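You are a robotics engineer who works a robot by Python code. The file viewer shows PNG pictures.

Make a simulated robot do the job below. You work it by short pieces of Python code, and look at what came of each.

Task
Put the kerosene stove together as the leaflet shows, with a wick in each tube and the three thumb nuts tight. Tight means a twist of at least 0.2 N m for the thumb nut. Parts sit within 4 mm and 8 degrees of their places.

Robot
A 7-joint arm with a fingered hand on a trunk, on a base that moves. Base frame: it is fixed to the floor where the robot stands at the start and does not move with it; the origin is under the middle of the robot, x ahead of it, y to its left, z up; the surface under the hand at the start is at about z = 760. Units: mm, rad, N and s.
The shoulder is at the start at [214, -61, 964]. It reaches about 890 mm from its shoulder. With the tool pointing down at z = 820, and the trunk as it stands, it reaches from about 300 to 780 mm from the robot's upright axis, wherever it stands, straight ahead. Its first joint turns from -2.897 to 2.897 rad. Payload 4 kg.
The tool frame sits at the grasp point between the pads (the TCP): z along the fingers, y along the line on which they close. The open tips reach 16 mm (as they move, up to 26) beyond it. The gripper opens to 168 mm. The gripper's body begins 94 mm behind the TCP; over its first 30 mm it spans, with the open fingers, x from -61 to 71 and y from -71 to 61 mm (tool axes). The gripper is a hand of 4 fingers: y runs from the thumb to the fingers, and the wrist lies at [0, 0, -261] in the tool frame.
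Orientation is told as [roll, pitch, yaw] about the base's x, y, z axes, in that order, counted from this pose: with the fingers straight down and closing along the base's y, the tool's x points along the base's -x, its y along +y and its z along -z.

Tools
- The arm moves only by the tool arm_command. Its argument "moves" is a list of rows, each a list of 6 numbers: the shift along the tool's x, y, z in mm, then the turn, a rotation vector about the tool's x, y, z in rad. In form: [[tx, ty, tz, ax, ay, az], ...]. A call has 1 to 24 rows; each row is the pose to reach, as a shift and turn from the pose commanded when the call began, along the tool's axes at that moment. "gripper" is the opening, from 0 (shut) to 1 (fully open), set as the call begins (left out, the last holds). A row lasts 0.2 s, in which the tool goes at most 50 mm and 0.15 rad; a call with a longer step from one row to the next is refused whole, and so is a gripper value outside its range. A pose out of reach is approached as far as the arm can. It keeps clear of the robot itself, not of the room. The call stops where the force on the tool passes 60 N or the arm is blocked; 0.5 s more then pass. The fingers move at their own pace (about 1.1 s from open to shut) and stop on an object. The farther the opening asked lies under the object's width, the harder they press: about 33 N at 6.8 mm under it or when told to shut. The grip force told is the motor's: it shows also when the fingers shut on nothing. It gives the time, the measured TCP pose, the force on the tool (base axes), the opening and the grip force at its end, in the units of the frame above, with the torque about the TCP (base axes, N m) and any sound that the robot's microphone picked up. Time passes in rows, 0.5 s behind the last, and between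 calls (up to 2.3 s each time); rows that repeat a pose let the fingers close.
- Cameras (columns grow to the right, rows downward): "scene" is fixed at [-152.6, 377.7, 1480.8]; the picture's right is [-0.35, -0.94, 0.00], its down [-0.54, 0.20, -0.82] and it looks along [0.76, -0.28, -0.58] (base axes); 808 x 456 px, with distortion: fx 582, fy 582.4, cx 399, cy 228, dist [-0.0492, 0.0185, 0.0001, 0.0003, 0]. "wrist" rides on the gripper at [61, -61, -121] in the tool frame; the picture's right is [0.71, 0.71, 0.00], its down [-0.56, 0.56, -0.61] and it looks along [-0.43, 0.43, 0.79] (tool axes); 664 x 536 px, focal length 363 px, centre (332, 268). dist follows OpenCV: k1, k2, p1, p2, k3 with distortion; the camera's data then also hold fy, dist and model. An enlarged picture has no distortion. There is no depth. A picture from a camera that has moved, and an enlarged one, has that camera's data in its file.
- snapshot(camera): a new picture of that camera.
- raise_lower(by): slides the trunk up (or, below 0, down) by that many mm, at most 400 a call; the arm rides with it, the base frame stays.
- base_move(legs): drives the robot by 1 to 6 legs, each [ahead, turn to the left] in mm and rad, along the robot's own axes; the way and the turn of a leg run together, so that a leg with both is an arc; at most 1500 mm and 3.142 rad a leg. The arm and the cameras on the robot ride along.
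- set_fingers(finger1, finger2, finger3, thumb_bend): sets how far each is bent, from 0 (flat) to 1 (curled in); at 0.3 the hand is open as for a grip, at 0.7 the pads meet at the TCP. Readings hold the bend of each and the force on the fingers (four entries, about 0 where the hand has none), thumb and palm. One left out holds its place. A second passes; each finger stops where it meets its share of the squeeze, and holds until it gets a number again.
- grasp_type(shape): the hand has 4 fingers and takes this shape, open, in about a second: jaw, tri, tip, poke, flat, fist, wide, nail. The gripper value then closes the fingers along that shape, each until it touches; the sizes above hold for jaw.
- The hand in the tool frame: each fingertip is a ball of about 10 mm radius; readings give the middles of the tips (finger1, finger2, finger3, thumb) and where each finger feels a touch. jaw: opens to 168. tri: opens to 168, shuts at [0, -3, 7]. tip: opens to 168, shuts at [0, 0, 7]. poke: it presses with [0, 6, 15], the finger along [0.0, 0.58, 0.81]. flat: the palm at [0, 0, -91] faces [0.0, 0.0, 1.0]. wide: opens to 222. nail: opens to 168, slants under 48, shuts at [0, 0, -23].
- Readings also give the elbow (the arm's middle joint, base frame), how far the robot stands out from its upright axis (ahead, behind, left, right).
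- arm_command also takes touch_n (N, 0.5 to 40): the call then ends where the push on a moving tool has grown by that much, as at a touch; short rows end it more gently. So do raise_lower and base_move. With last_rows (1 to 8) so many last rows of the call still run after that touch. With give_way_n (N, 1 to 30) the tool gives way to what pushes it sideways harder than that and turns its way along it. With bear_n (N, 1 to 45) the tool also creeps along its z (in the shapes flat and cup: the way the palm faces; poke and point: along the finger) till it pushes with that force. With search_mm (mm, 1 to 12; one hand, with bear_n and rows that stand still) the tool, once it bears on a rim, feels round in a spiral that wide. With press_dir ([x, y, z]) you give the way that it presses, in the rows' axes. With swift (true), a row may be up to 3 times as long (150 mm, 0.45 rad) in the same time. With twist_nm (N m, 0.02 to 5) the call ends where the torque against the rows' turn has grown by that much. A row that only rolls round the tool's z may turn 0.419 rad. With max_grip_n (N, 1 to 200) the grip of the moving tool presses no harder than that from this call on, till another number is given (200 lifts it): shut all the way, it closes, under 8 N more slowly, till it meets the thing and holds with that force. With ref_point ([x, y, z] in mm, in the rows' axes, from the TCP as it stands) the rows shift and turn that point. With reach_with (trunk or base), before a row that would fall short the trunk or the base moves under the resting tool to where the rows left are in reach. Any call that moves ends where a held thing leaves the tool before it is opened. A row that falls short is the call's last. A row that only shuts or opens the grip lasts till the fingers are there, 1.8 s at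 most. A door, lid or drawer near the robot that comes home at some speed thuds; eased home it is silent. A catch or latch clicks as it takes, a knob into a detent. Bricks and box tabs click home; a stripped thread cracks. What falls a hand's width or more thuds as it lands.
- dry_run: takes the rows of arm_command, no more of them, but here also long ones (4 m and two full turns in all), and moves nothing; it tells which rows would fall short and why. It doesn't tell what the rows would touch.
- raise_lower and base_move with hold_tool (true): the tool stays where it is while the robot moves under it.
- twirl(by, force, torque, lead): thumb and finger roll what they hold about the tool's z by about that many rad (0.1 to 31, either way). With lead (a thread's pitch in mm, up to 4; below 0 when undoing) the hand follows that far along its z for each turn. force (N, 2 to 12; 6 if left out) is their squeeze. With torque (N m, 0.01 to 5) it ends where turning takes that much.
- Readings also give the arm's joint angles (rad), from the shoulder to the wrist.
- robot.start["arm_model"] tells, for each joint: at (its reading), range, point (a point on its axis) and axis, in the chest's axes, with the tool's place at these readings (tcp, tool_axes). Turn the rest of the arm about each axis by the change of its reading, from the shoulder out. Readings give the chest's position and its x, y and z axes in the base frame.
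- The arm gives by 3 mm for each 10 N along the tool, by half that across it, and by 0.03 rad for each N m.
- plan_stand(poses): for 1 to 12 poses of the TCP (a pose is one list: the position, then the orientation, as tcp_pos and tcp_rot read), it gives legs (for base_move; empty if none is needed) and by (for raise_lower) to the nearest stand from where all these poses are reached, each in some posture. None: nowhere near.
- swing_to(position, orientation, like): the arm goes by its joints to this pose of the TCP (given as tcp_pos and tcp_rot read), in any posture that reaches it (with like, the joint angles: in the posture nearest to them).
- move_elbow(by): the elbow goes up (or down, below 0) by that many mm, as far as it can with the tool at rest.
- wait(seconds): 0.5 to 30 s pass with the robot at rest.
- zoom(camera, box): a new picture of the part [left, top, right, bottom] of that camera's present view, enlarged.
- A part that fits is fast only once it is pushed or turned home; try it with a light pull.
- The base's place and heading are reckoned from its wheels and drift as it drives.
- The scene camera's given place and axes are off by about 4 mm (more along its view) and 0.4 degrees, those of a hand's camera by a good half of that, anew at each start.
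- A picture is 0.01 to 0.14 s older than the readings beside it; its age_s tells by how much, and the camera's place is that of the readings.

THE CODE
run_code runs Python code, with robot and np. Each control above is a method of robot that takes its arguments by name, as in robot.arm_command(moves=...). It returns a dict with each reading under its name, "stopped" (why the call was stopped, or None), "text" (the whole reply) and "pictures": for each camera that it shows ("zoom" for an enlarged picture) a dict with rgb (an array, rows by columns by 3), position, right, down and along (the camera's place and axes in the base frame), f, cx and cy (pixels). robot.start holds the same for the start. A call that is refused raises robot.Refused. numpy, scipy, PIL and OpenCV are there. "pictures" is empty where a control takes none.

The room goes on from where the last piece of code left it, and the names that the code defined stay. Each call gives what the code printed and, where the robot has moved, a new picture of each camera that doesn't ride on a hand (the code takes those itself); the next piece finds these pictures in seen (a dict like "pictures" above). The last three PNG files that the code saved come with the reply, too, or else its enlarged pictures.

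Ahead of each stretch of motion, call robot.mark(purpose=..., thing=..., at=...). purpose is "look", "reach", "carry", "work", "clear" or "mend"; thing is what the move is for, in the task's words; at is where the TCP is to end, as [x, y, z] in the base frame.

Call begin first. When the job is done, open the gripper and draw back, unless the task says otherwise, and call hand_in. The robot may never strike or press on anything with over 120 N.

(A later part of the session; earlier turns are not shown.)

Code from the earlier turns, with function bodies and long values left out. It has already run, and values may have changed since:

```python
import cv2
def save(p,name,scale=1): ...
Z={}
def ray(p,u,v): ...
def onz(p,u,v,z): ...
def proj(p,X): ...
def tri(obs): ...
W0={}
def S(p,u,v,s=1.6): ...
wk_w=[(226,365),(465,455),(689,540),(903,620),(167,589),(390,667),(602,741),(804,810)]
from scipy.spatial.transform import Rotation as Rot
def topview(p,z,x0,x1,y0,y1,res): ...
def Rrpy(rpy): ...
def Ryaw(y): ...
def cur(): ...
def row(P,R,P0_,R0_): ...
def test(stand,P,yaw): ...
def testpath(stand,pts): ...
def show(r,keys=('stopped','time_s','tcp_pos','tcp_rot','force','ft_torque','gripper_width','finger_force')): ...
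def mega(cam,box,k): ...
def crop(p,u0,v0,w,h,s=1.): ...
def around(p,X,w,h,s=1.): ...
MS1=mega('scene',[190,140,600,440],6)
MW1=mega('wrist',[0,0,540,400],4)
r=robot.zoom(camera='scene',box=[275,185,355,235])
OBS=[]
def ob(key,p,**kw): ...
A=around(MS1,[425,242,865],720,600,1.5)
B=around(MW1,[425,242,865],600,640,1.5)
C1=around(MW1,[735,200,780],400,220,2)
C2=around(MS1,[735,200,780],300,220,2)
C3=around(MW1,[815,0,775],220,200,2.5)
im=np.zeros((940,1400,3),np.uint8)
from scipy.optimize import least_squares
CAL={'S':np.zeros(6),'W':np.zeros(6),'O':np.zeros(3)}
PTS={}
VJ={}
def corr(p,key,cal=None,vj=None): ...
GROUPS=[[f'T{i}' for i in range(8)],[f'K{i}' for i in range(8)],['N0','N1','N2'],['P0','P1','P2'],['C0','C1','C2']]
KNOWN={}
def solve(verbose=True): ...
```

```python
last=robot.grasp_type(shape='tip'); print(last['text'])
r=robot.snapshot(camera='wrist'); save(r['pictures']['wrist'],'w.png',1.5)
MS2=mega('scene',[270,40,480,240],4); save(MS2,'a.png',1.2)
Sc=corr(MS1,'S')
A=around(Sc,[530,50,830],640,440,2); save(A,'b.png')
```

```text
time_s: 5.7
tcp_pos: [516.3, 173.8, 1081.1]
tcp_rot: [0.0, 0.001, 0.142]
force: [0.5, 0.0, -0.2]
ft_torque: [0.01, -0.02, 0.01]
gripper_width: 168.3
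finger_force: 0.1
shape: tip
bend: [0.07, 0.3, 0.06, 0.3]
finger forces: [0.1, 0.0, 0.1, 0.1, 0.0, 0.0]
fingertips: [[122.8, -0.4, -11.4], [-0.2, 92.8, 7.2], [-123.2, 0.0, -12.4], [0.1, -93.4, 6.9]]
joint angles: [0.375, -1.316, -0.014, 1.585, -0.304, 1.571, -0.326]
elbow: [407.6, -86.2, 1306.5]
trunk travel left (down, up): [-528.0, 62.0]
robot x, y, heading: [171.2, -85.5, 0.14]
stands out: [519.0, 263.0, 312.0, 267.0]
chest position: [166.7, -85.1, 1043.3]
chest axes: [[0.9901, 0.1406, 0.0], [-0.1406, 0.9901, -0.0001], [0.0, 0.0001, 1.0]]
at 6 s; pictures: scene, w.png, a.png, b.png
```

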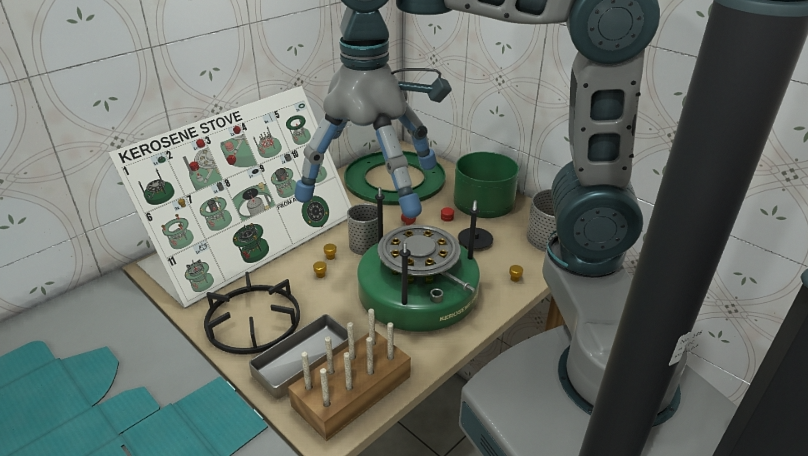

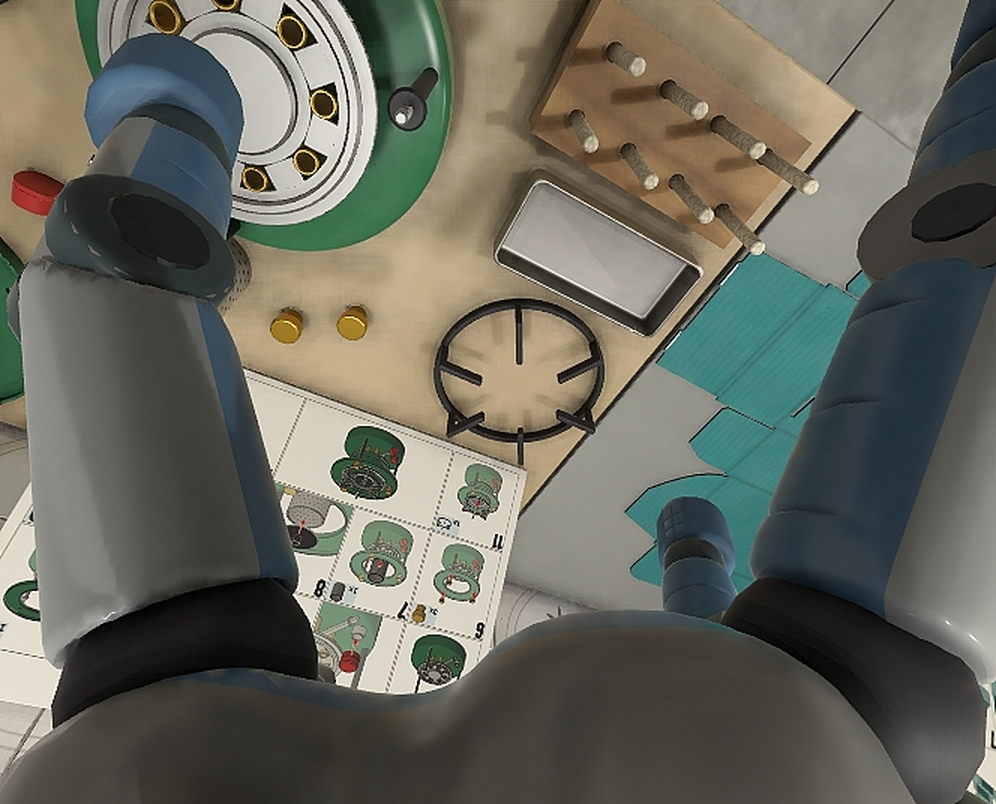

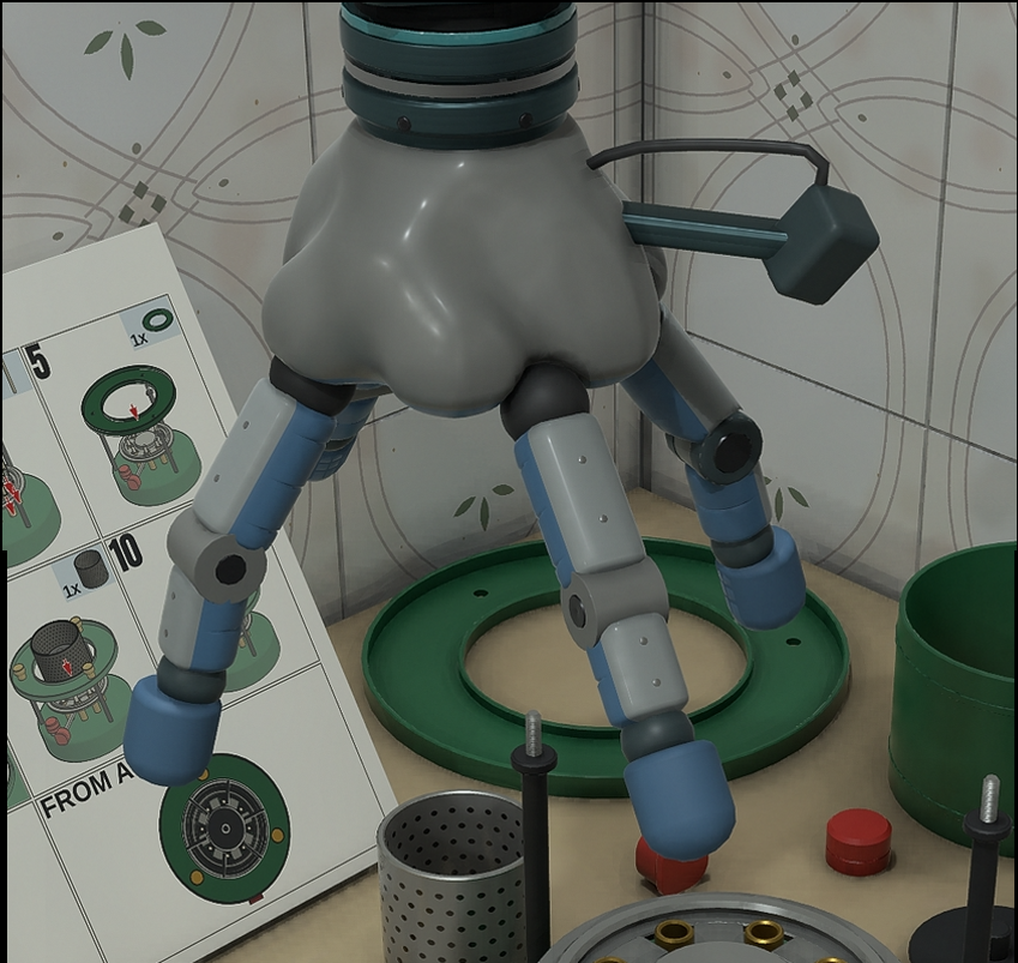

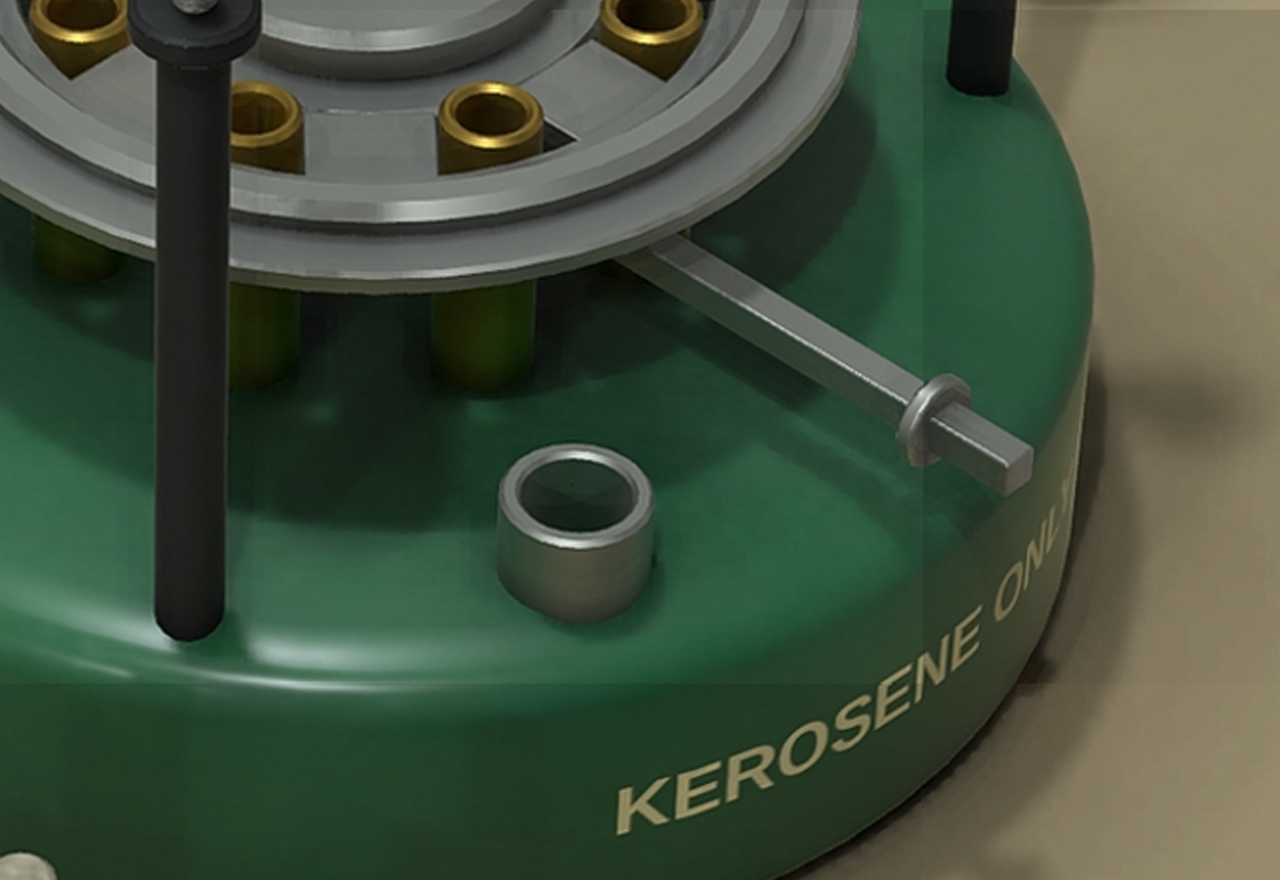

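```python
from scipy.spatial.transform import Slerp
def Rl(yaw,lean=0.):
    """tool down with this yaw; lean>0 raises finger3 (tool -x) and lowers finger1"""
    return Ryaw(yaw)@Rot.from_rotvec([0,-lean,0]).as_matrix()
print('finger3 dz with lean .17:',(Rl(0,.17)@np.array([-123,0,0]))[2])
def plan(way,v=38.,w=0.12,rad=40.,ease=True):
    p0,r0=cur(); Ps=[p0]+[np.array(a,float) for a,b in way]; Rs=[r0]
    for a,b in way: Rs.append(Rs[-1] if b is None else b)
    rv=[Rot.from_matrix(Rs[i].T@Rs[i+1]) for i in range(len(way))]
    L=np.array([max(np.linalg.norm(Ps[i+1]-Ps[i])/v,rv[i].magnitude()/w,1e-6) for i in range(len(way))]); T=np.concatenate([[0],np.cumsum(L)])
    sl=Slerp(T,Rot.from_matrix(np.array(Rs))); Ps=np.array(Ps)
    def lin(t): return np.array([np.interp(t,T,Ps[:,k]) for k in range(3)])
    def pos(t):
        for i in range(1,len(T)-1):
            h=min(rad/v,L[i-1]/2,L[i]/2)
            if abs(t-T[i])<h:
                s=(t-T[i]+h)/(2*h); return (1-s)**2*lin(T[i]-h)+2*s*(1-s)*Ps[i]+s*s*lin(T[i]+h)
        return lin(t)
    n=max(1,int(np.ceil(T[-1]+(1.2 if ease and T[-1]>1 else 0))))
    wt=np.ones(n)
    if ease and n>2: wt[0]=.5; wt[-1]=.35
    ts=np.clip(np.cumsum(wt)/wt.sum()*T[-1],0,T[-1])
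    return [(pos(t),sl(t).as_matrix()) for t in ts]
def rows_of(poses):
    p0,r0=cur(); return [[float(x) for x in row(P,R,p0,r0)] for P,R in poses]
def go(way,v=38.,w=0.12,rad=40.,hold=0,quiet=False,ease=True,**kw):
    global last
    poses=plan(way,v,w,rad,ease); poses+=[poses[-1]]*hold
    while poses:
        ch,poses=poses[:24],poses[24:]
        last=robot.arm_command(moves=rows_of(ch),**kw); kw.pop('gripper',None)
        if last['stopped']: break
    if not quiet: show(last)
    return last
def dry(way,**k):
    ps=plan(way,**k); ps=ps if len(ps)<=24 else [ps[int(i)] for i in np.linspace(0,len(ps)-1,24)]
    print(robot.dry_run(moves=rows_of(ps))['text'].split('fingertips')[0].strip())
def gw(mm): return float(np.clip(mm/168.,0,1))
Sc=corr(MS1,'S')
capxy=onz(Sc,*proj(Sc,onz(corr([o for o in OBS if o[2]=='cap'][0][1],'S'),850,162,783)),783); print(capxy)
robot.mark(purpose='reach',thing='filler cap',at=[float(capxy[0]),float(capxy[1]),783])
go([([650,50,1050],Rl(0.6,0.05))],gripper=gw(48)); print(last['fingertips'],last['bend'],last['joint angles'])
MW2=mega('wrist',[0,0,664,420],4); save(MW2,'w.png',0.5)
```

```text
finger3 dz with lean .17: 20.809428935240508
[809.8  -86.47 783.  ]
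stopped=None | time_s=7.7 | tcp_pos=[650.9, 50.7, 1050.9] | tcp_rot=[-0.001, -0.046, 0.599] | force=[1.1, 0.6, 1.1] | ft_torque=[0.0, -0.04, 0.02] | gripper_width=49.2 | finger_force=0.0
[[123.1, -0.5, -13.5], [-0.7, 34.9, 7.2], [-124.4, 1.1, -13.3], [-0.4, -33.5, 7.0]] [0.04, 0.58, 0.04, 0.58] [1.117, -1.51, 0.468, 1.056, -0.897, 1.569, -0.737]
at 8 s; pictures: scene, w.png
```

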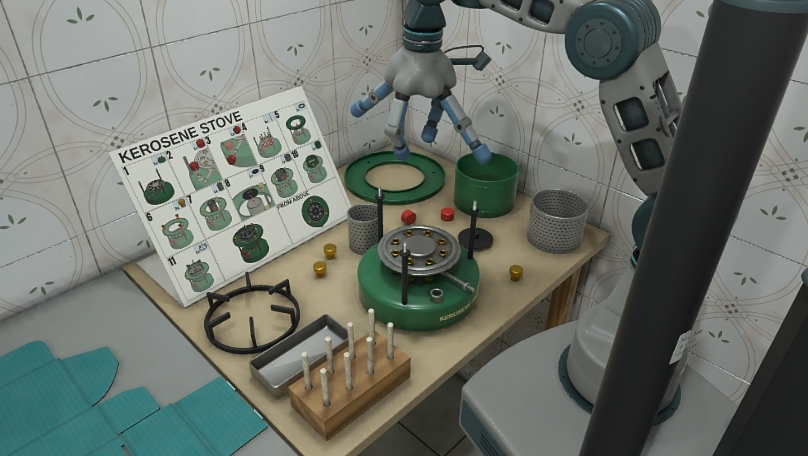

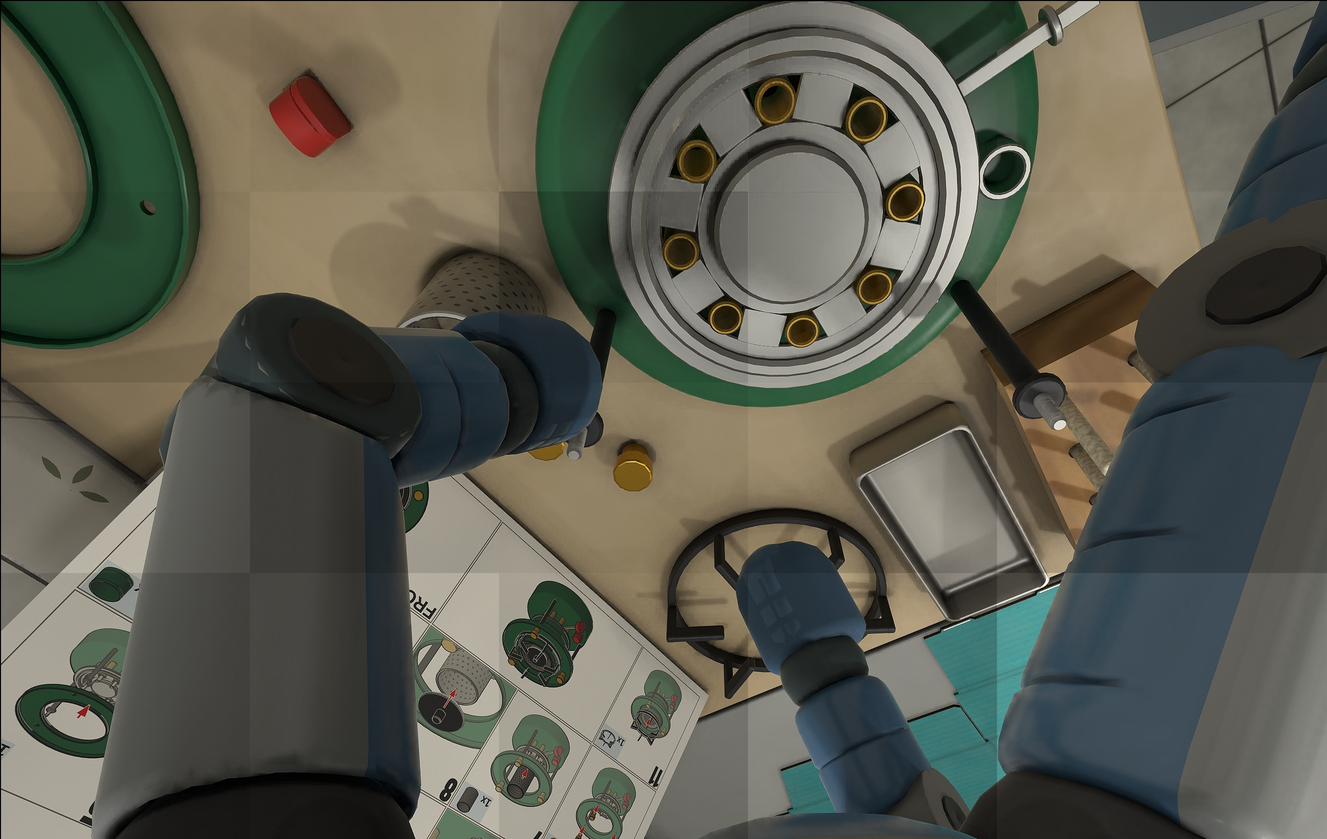

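```python
MS3=mega('scene',[190,140,600,440],6)
B=crop(MW2,1280,0,950,900,1.3); save(B,'a.png')
B2=crop(MW2,200,100,1200,900,1.1); save(B2,'b.png')
Sc=corr(MS3,'S'); A=around(MS3,[850,-40,790],900,620,1.5); save(A,'c.png')
```

```text
at 8 s; pictures: a.png, b.png, c.png
```

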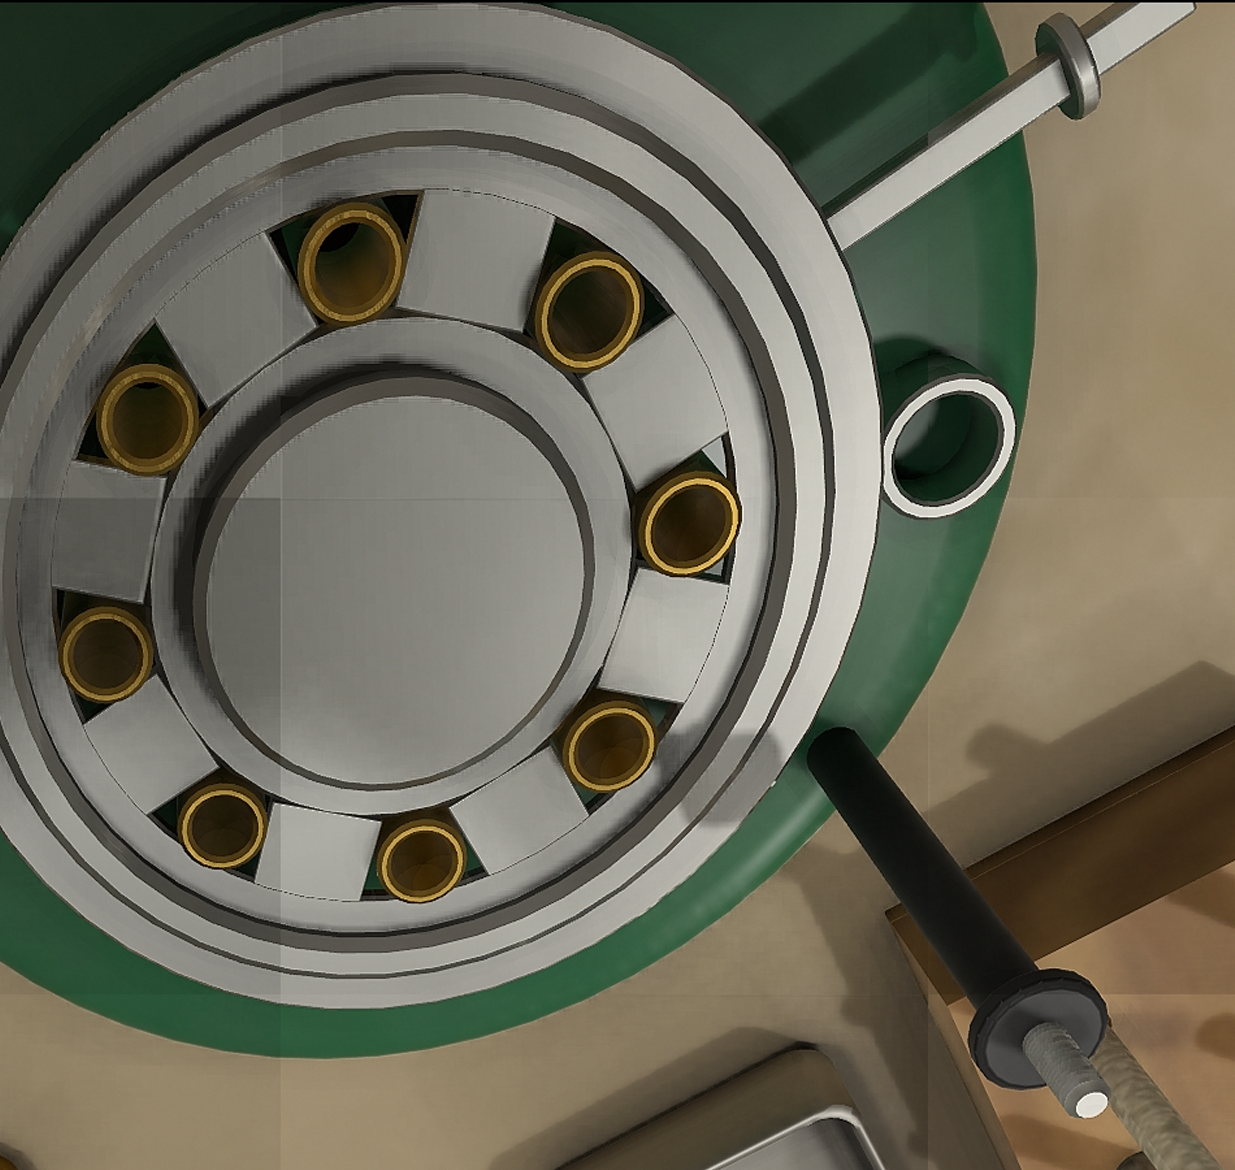

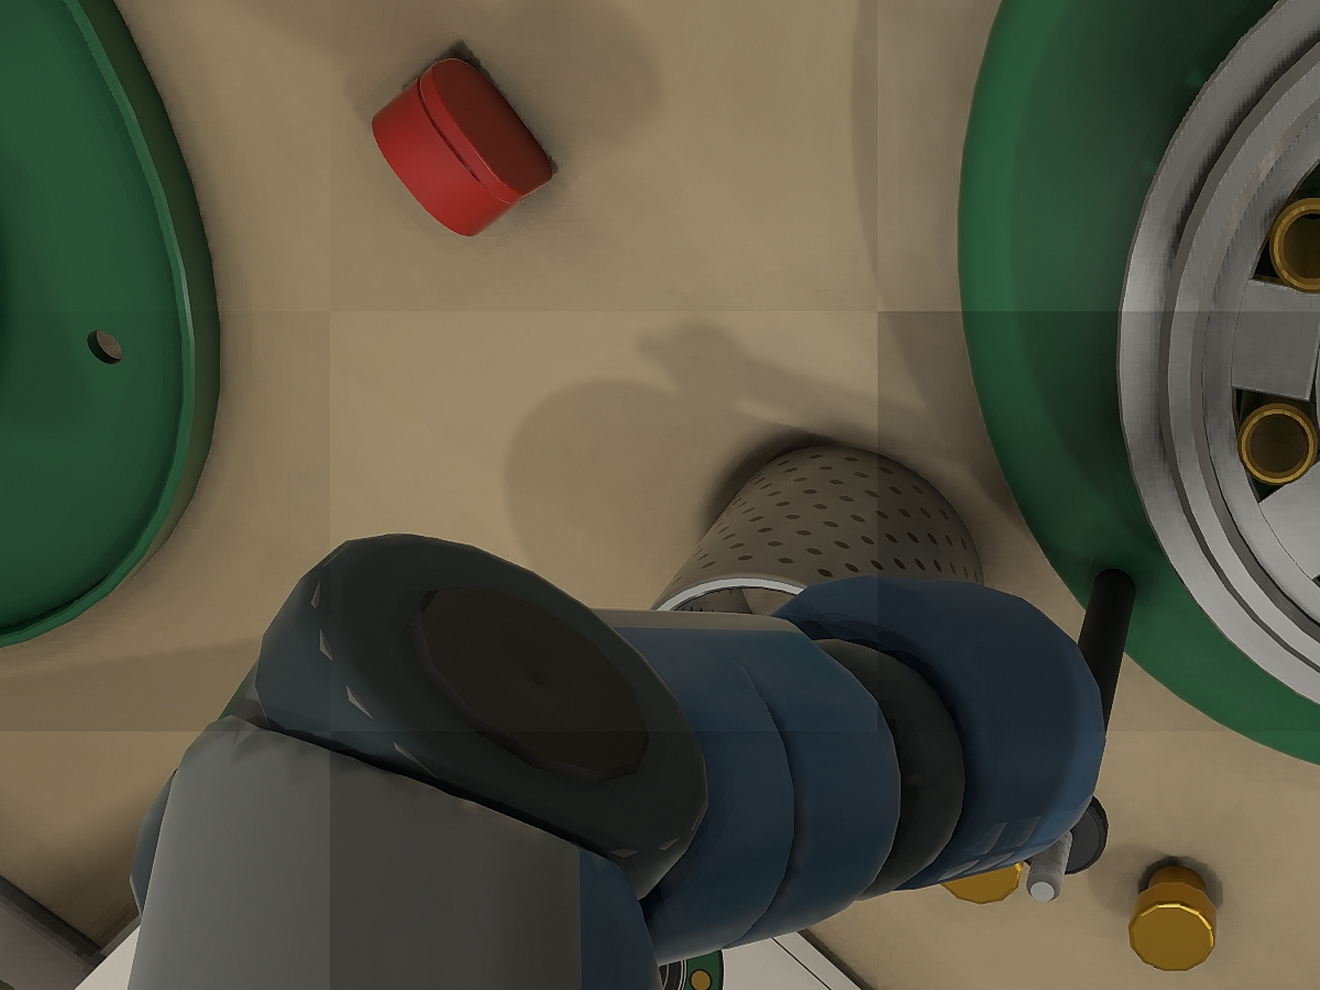

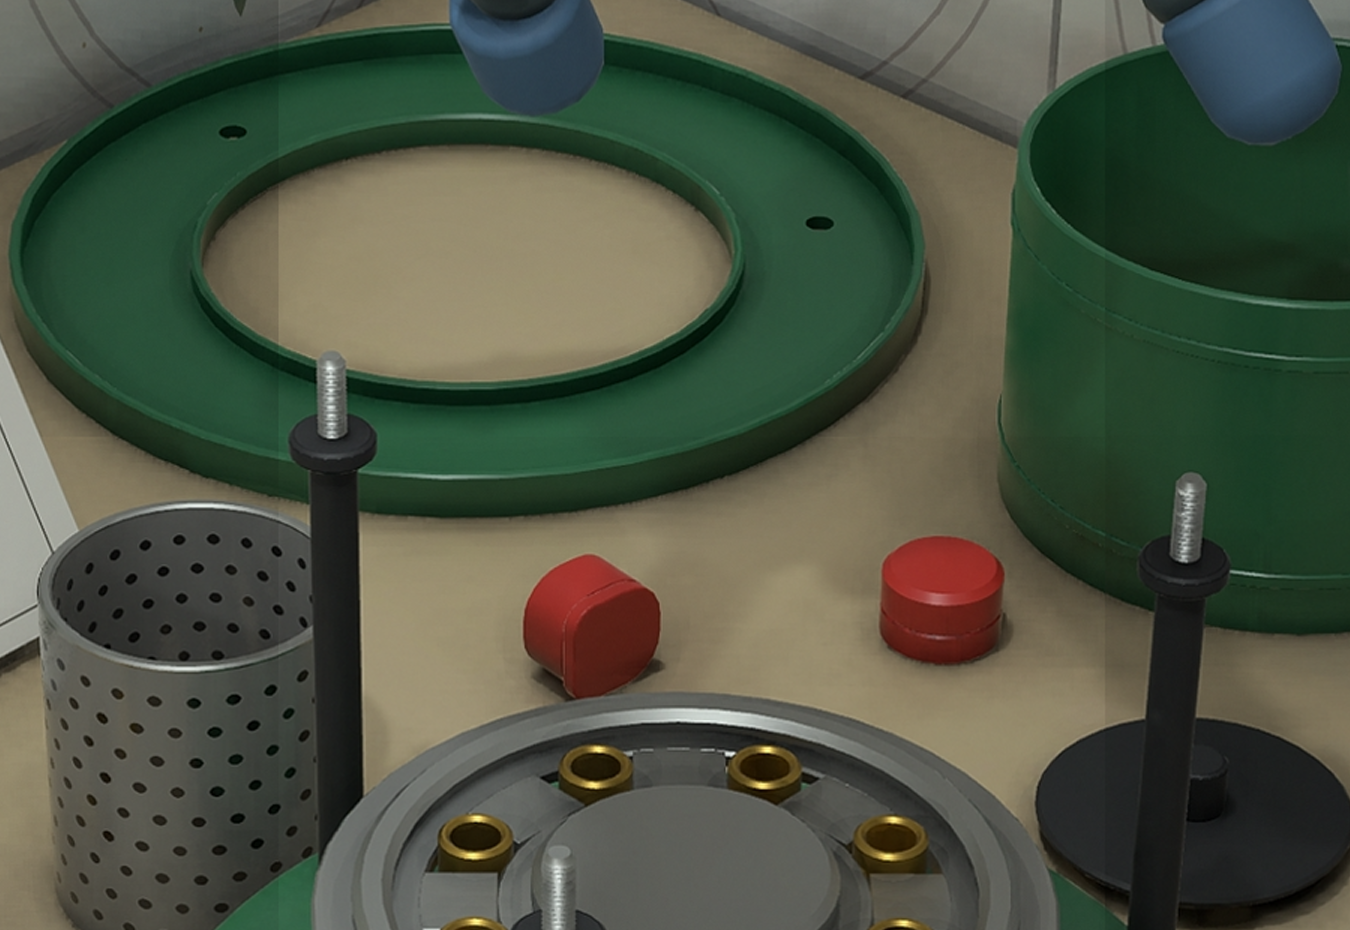

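```python
ob('W2',B,T3=(608,746),T4=(689,524),T5=(589,312),T6=(351,264),T7=(147,420),T0=(106,654),T1=(223,826),T2=(421,861),P1=(1092,1104),neck=(948,447))
ob('W2',B2,P0=(1043,891),N1=(1171,936),H0=(105,347))
ob('S',A,P0=(332,357),H1=(233,132),H2=(819,223),C0=(333,433),C2=(1185,557))
OBS[:]=[o for o in OBS if not (o[0]=='O0' and o[2] in('N1','T7'))]
solve()
```

```text
CAL {'S': array([ 1.05,  0.21,  2.69,  7.62, -5.25, -3.82]), 'W': array([-0.35, -0.1 , -0.15, -3.16, -2.42,  0.89]), 'O': array([ 0.22, -4.31,  9.59])} sd [3.09 2.73 4.1  1.93 2.67 2.58 1.46 1.83 1.87 2.38 2.02 2.52] cost 9.657642149339246
S None {}
O0 [ 0.   -0.    0.06 -0.11 -0.15  0.04] {'T5': 0.41}
W1 [-0.01 -0.01 -0.02  0.12  0.12  0.06] {}
W2 [ 0.01  0.01 -0.03  0.07 -0.04 -0.19] {'T5': 0.31}
C0 [698.84 102.42 928.29] [1.67 1.4  2.41]
C1 [527.31 118.3  928.29] [1.57 1.48 2.4 ]
C2 [599.47 -37.43 928.29] [1.89 1.97 2.41]
K0 [431.35 176.77 879.12] [1.81 1.54 2.51]
K1 [414.17 214.66 879.11] [1.85 1.52 2.51]
K2 [397.11 252.39 879.11] [1.89 1.53 2.51]
K3 [379.8  290.26 879.1 ] [1.96 1.55 2.52]
K4 [469.08 194.07 879.15] [1.68 1.45 2.51]
K5 [452.09 231.81 879.13] [1.72 1.44 2.51]
K6 [434.86 269.6  879.11] [1.76 1.45 2.52]
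K7 [417.59 307.4  879.09] [1.82 1.48 2.52]
N0 [762.06 188.22 791.29] [1.27 1.24 2.9 ]
N1 [713.3  220.51 791.29] [1.17 1.21 2.9 ]
P0 [697.87 102.67 946.74] [1.24 1.35 2.32]
P1 [527.49 118.36 946.8 ] [1.54 1.47 2.31]
P2 [599.29 -36.33 946.77] [1.77 1.93 2.32]
T0 [652.66  63.06 867.59] [1.37 1.53 2.52]
T1 [638.54  94.15 867.63] [1.35 1.45 2.52]
T2 [606.64 105.99 867.57] [1.39 1.45 2.52]
T3 [575.76  91.7  867.54] [1.48 1.53 2.51]
T4 [563.94  59.74 867.55] [1.54 1.62 2.51]
T5 [578.14  28.49 867.64] [1.56 1.7  2.51]
T6 [610.06  16.99 867.55] [1.51 1.71 2.51]
T7 [641.02  31.25 867.59] [1.44 1.63 2.52]
neck [517.29  65.02 836.71] [1.68 1.7  2.59]
shaft [495.42   8.5  841.86] [1.96 1.93 2.72]
at 8 s; pictures: none, as the robot has not moved
```

```python
from scipy.ndimage import map_coordinates, gaussian_filter1d
def circ(c,r,n=90,a0=0,a1=2*np.pi):
    a=np.linspace(a0,a1,n); return np.stack([c[0]+r*np.cos(a),c[1]+r*np.sin(a),np.full(n,float(c[2]))],1)
def draw(p,items,col=(255,255,0)):
    im=p['rgb'].copy()
    for it in items:
        uv=np.atleast_2d(proj(p,it))
        if len(uv)==1: cv2.drawMarker(im,tuple(int(round(x)) for x in uv[0]),col,cv2.MARKER_CROSS,12,1)
        else:
            for q in uv: cv2.circle(im,(int(round(q[0]*8)),int(round(q[1]*8))),8,col,-1,cv2.LINE_AA,3)
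    return im
def circ3(p,uvs,z):
    P=np.array([onz(p,u,v,z) for u,v in uvs])[:,:2]
    s=np.linalg.lstsq(np.c_[2*P,np.ones(len(P))],(P**2).sum(1),rcond=None)[0]; r=np.sqrt(s[2]+s[0]**2+s[1]**2)
    return np.array([s[0],s[1],z]),round(float(r),2),round(float(np.abs(np.linalg.norm(P-s[:2],axis=1)-r).max()),2)
def edges(p,c,r,a0=0,a1=2*np.pi,n=72,band=1.5,sign=0):
    a=np.linspace(a0,a1,n); d=np.linspace(-band,band,41); out=[]
    for t in a:
        X=np.stack([c[0]+(r+d)*np.cos(t),c[1]+(r+d)*np.sin(t),np.full(len(d),c[2])],1); uv=proj(p,X)
        if uv.min()<3 or uv[:,0].max()>p['rgb'].shape[1]-4 or uv[:,1].max()>p['rgb'].shape[0]-4: continue
        x0,y0=np.floor(uv.min(0)).astype(int)-2; x1,y1=np.ceil(uv.max(0)).astype(int)+3
        pt=p['rgb'][y0:y1,x0:x1].astype(float)
        g=np.array([gaussian_filter1d(map_coordinates(pt[...,k],[uv[:,1]-y0,uv[:,0]-x0],order=1),1.5,order=1,mode='nearest') for k in range(3)])
        m=np.linalg.norm(g,axis=0) if sign==0 else sign*g.sum(0); i=np.argmax(m)
        if 0<i<40 and m[i]>0.5:
            o=0.5*(m[i-1]-m[i+1])/(m[i-1]-2*m[i]+m[i+1]); out.append(uv[i]+o*(uv[i+1]-uv[i-1])/2)
    return np.array(out)
def fitc(ps,c,r,free='xyr',band=1.5,sign=0,arcs=None,it=3):
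    ps=ps if isinstance(ps,list) else [ps]; x=np.array([*c,r],float); ix=['xyzr'.index(k) for k in free]
    for k in range(it):
        E=[edges(p,x[:3],x[3],*(arcs[j] if arcs else (0,2*np.pi)),band=band if k==0 else min(band,max(band/2,.6)),sign=sign) for j,p in enumerate(ps)]
        def res(y):
            z=x.copy(); z[ix]=y
            return np.concatenate([[np.linalg.norm(onz(p,u,v,z[2])[:2]-z[:2])-z[3] for u,v in e] for p,e in zip(ps,E)])
        s=least_squares(res,x[ix],loss='cauchy',f_scale=.15); x[ix]=s.x
    return x,round(float(np.median(np.abs(s.fun))),2),len(s.fun)
Sc=corr(MS3,'S'); W2c=corr(MW2,'W2'); W1c=corr(MW1,'W1'); Ac=corr(A,'S'); Bc=corr(B,'W2'); B2c=corr(B2,'W2')
CEN=np.mean([PTS[f'T{i}'] for i in range(8)],0); print('centre',CEN)
for z in (755,760,765,770): print('plate',z+95,circ3(Bc,[(870,340),(830,225),(600,30),(340,1006),(700,865),(100,922),(0,254)],z+95))
for z in (860,865,870): print('boss',z,circ3(Bc,[(207,600),(415,395),(584,560),(380,783)],z))
print('neck',circ3(Bc,[(884,470),(1014,425),(960,374),(935,518)],PTS['neck'][2]))
print('tube',circ3(Bc,[(563,750),(654,742),(610,702),(604,791)],867.6))
for z in (758,762,766): print('ringbottom',z,circ3(Ac,[(470,516),(200,482),(750,468),(880,380),(40,375),(600,506)],z),circ3(B2c,[(219,350),(200,170),(115,0),(190,500),(140,570)],z))
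for z in (772,776,780): print('ringtop',z,circ3(Ac,[(10,250),(925,250),(400,24),(470,478),(200,440),(750,432)],z),circ3(B2c,[(190,350),(160,170),(85,0),(160,540),(0,645)],z))
# nut bottom
C2c=corr(C2,'S'); C1c=corr(C1,'W1')
for z in (758,762,766): print('nut bottom front',z,onz(C2c,360,257,z)-PTS['N0'],onz(C1c,270,168,z)-PTS['N0'])
print('nut',circ3(C1c,[(145,277),(303,292),(213,218),(235,349)],790.3))
for z in (778,782,786): print('cap',z,circ3(Ac,[(881,575),(1003,575),(942,536),(942,609)],z),onz(Ac,941,663,z-20))
```

```text
centre [608.35  61.42 867.58]
plate 850 (array([607.24,  65.66, 850.  ]), 76.05, 0.68)
plate 855 (array([607.59,  64.08, 855.  ]), 74.86, 0.67)
plate 860 (array([607.94,  62.49, 860.  ]), 73.67, 0.66)
plate 865 (array([608.28,  60.91, 865.  ]), 72.48, 0.65)
boss 860 (array([607.3 ,  65.55, 860.  ]), 29.32, 0.01)
boss 865 (array([607.66,  63.91, 865.  ]), 28.85, 0.01)
boss 870 (array([608.02,  62.28, 870.  ]), 28.38, 0.01)
neck (array([517.19,  65.01, 836.71]), 10.22, 0.4)
tube (array([575.89,  91.74, 867.6 ]), 7.21, 0.07)
ringbottom 758 (array([1028.76,  -42.  ,  758.  ]), 125.08, 1.6) (array([1019.81,  -38.07,  758.  ]), 124.02, 1.72)
ringbottom 762 (array([1022.21,  -39.68,  762.  ]), 124.38, 1.6) (array([1016.01,  -38.05,  762.  ]), 122.81, 1.71)
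ringbottom 766 (array([1015.67,  -37.36,  766.  ]), 123.69, 1.59) (array([1012.21,  -38.02,  766.  ]), 121.61, 1.69)
ringtop 772 (array([1025.12,  -42.3 ,  772.  ]), 125.23, 0.91) (array([1021.08,  -40.18,  772.  ]), 126.83, 1.39)
ringtop 776 (array([1018.46,  -39.93,  776.  ]), 124.52, 0.9) (array([1017.14,  -40.13,  776.  ]), 125.56, 1.38)
ringtop 780 (array([1011.81,  -37.57,  780.  ]), 123.81, 0.9) (array([1013.19,  -40.08,  780.  ]), 124.28, 1.36)
nut bottom front 758 [  2.2    0.17 -33.29] [ -0.57  -3.57 -33.29]
nut bottom front 762 [ -2.88   1.21 -29.29] [ -3.24  -4.28 -29.29]
nut bottom front 766 [ -7.95   2.25 -25.29] [ -5.9   -4.99 -25.29]
nut (array([762.88, 188.53, 790.3 ]), 12.58, 0.13)
cap 778 (array([818.57, -91.42, 778.  ]), 15.64, 0.72) [809.02 -88.05 758.  ]
cap 782 (array([813.04, -88.75, 782.  ]), 15.56, 0.71) [803.7  -85.47 762.  ]
cap 786 (array([807.51, -86.08, 786.  ]), 15.47, 0.71) [798.37 -82.9  766.  ]
at 8 s; pictures: none, as the robot has not moved
```

```python
MS4=mega('scene',[340,30,510,180],6); H=crop(MS4,0,0,MS4['rgb'].shape[1],MS4['rgb'].shape[0],1.1); save(H,'a.png')
A2=around(MS3,[740,-200,800],860,860,1.3); save(A2,'b.png')
A3=around(MS3,[740,150,800],700,520,1.6); save(A3,'c.png')
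```

```text
at 8 s; pictures: a.png, b.png, c.png
```

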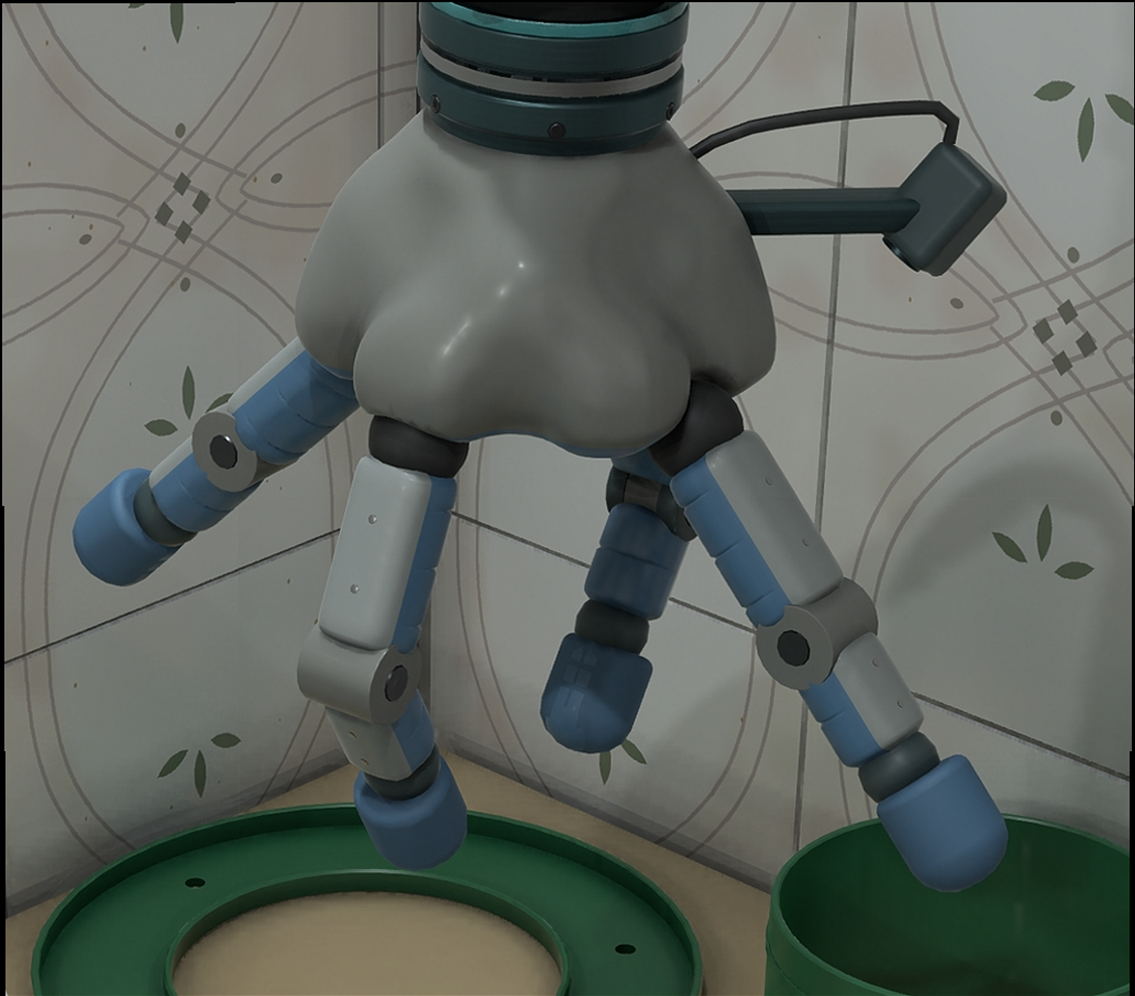

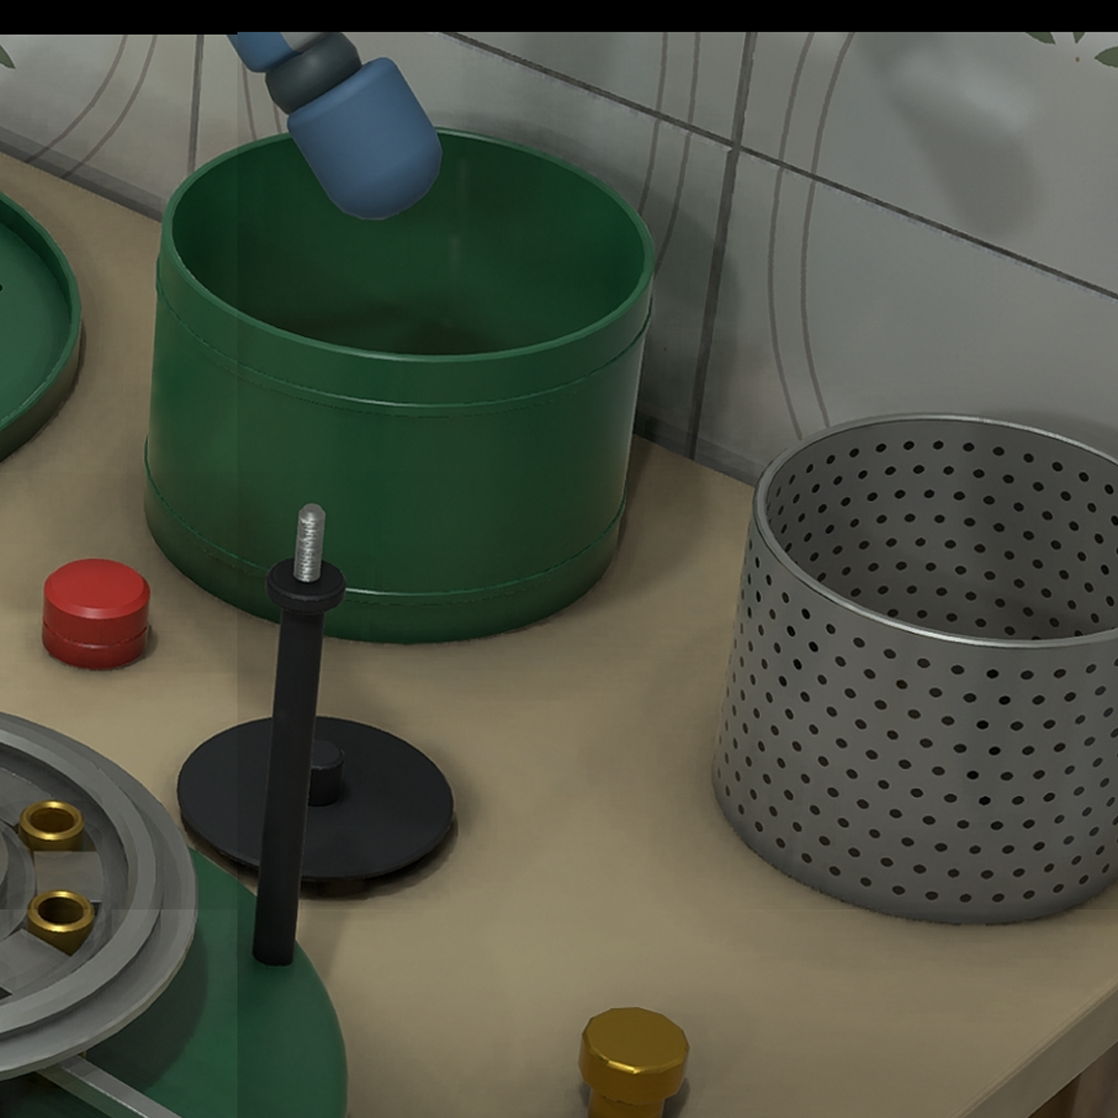

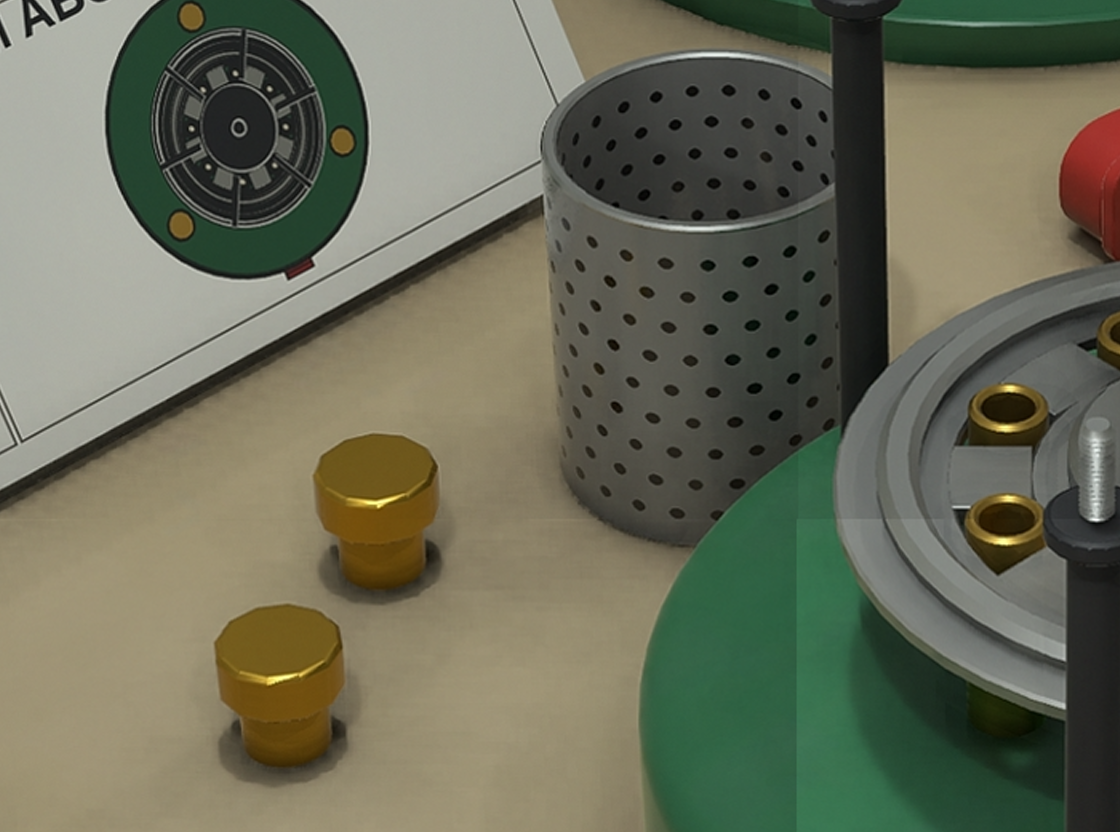

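```python
Hc=corr(H,'S'); A2c=corr(A2,'S'); A3c=corr(A3,'S')
p0,r0=cur()
def totool(p,u,v,axis,val,pose=None):
    p0,r0=pose or cur(); o,d=ray(p,u,v); o=r0.T@(o-p0); d=r0.T@d; return o+d*(val-o[axis])/d[axis]
print('f1 hinge',totool(Hc,793,649,1,11),'f3 hinge',totool(Hc,224,452,1,11),'f2 hinge',totool(Hc,397,683,0,11))
print('f1 base',totool(Hc,700,425,1,0),'f2 base',totool(Hc,418,435,0,0))
print('tips proj',proj(Hc,p0+np.array(last['fingertips'])@r0.T))
print('wrist thumb hinge',totool(B2c,537,680,0,11),' wrist f1 hinge',totool(W2c,1268*2,286*2,1,-11))
TZ=765.5
print('drum',circ3(A2c,[(146,510),(200,585),(400,643),(520,628),(600,570)],TZ))
for z in (850,855,860,865): print(z,circ3(A2c,[(161,235),(655,255),(420,362),(470,130),(250,150),(600,322),(220,315)],z))
print('outer',circ3(A2c,[(712,775),(760,858),(870,908),(980,924),(1100,903)],TZ))
for z in (840,845,850,855): print(z,circ3(A2c,[(753,500),(930,414),(1117,452),(1040,648),(850,612),(800,440)],z))
print('inner',circ3(A3c,[(560,470),(590,517),(640,540),(690,545)],TZ))
for z in (840,845,850,855): print(z,circ3(A3c,[(542,145),(700,51),(700,233),(810,73),(810,212),(600,210)],z))
for z in (768,772,776): print('disc',circ3(A2c,[(178,790),(454,803),(330,717),(330,878),(220,738),(420,855)],z))
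print('N2',onz(A2c,634,1041,791.3))
ob('S',A2,N2=(634,1041))
print('tank',[circ3(corr(Z[1],'S'),[S(None,*q)[1:] for q in [(480,663),(250,628),(50,548),(800,600),(980,465)]],TZ)])
```

```text
f1 hinge [ 79.88  11.   -55.01] f3 hinge [-84.44  11.   -55.92] f2 hinge [ 11.    69.93 -47.01]
f1 base [ 43.9    0.   -95.63] f2 base [  0.    49.69 -97.25]
tips proj [[960.8  848.35]
 [433.43 818.3 ]
 [124.19 552.01]
 [588.64 716.47]]
wrist thumb hinge [ 11.   -60.34 -45.4 ]  wrist f1 hinge [ 80.42 -11.   -63.09]
drum (array([ 844.23, -194.23,  765.5 ]), 67.84, 0.67)
850 (array([ 856.56, -201.31,  850.  ]), 69.87, 3.04)
855 (array([ 848.56, -196.72,  855.  ]), 69.32, 3.02)
860 (array([ 840.55, -192.14,  860.  ]), 68.76, 3.0)
865 (array([ 832.54, -187.55,  865.  ]), 68.21, 2.97)
outer (array([ 667.7 , -270.64,  765.5 ]), 58.8, 1.01)
840 (array([ 681.21, -280.2 ,  840.  ]), 58.06, 0.98)
845 (array([ 674.7 , -275.07,  845.  ]), 57.6, 0.97)
850 (array([ 668.19, -269.94,  850.  ]), 57.15, 0.96)
855 (array([ 661.68, -264.8 ,  855.  ]), 56.69, 0.95)
inner (array([774.85, 116.1 , 765.5 ]), 29.2, 0.18)
840 (array([784.57, 108.11, 840.  ]), 34.01, 0.99)
845 (array([777.25, 110.21, 845.  ]), 33.74, 0.98)
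850 (array([769.93, 112.3 , 850.  ]), 33.48, 0.98)
855 (array([762.61, 114.4 , 855.  ]), 33.21, 0.97)
disc (array([ 720.15, -112.81,  768.  ]), 36.6, 1.1)
disc (array([ 715.25, -110.06,  772.  ]), 36.4, 1.1)
disc (array([ 710.35, -107.31,  776.  ]), 36.19, 1.09)
N2 [ 574.17 -123.55  791.3 ]
tank [(array([617.05,  57.55, 765.5 ]), 115.13, 1.05)]
at 8 s; pictures: none, as the robot has not moved
```

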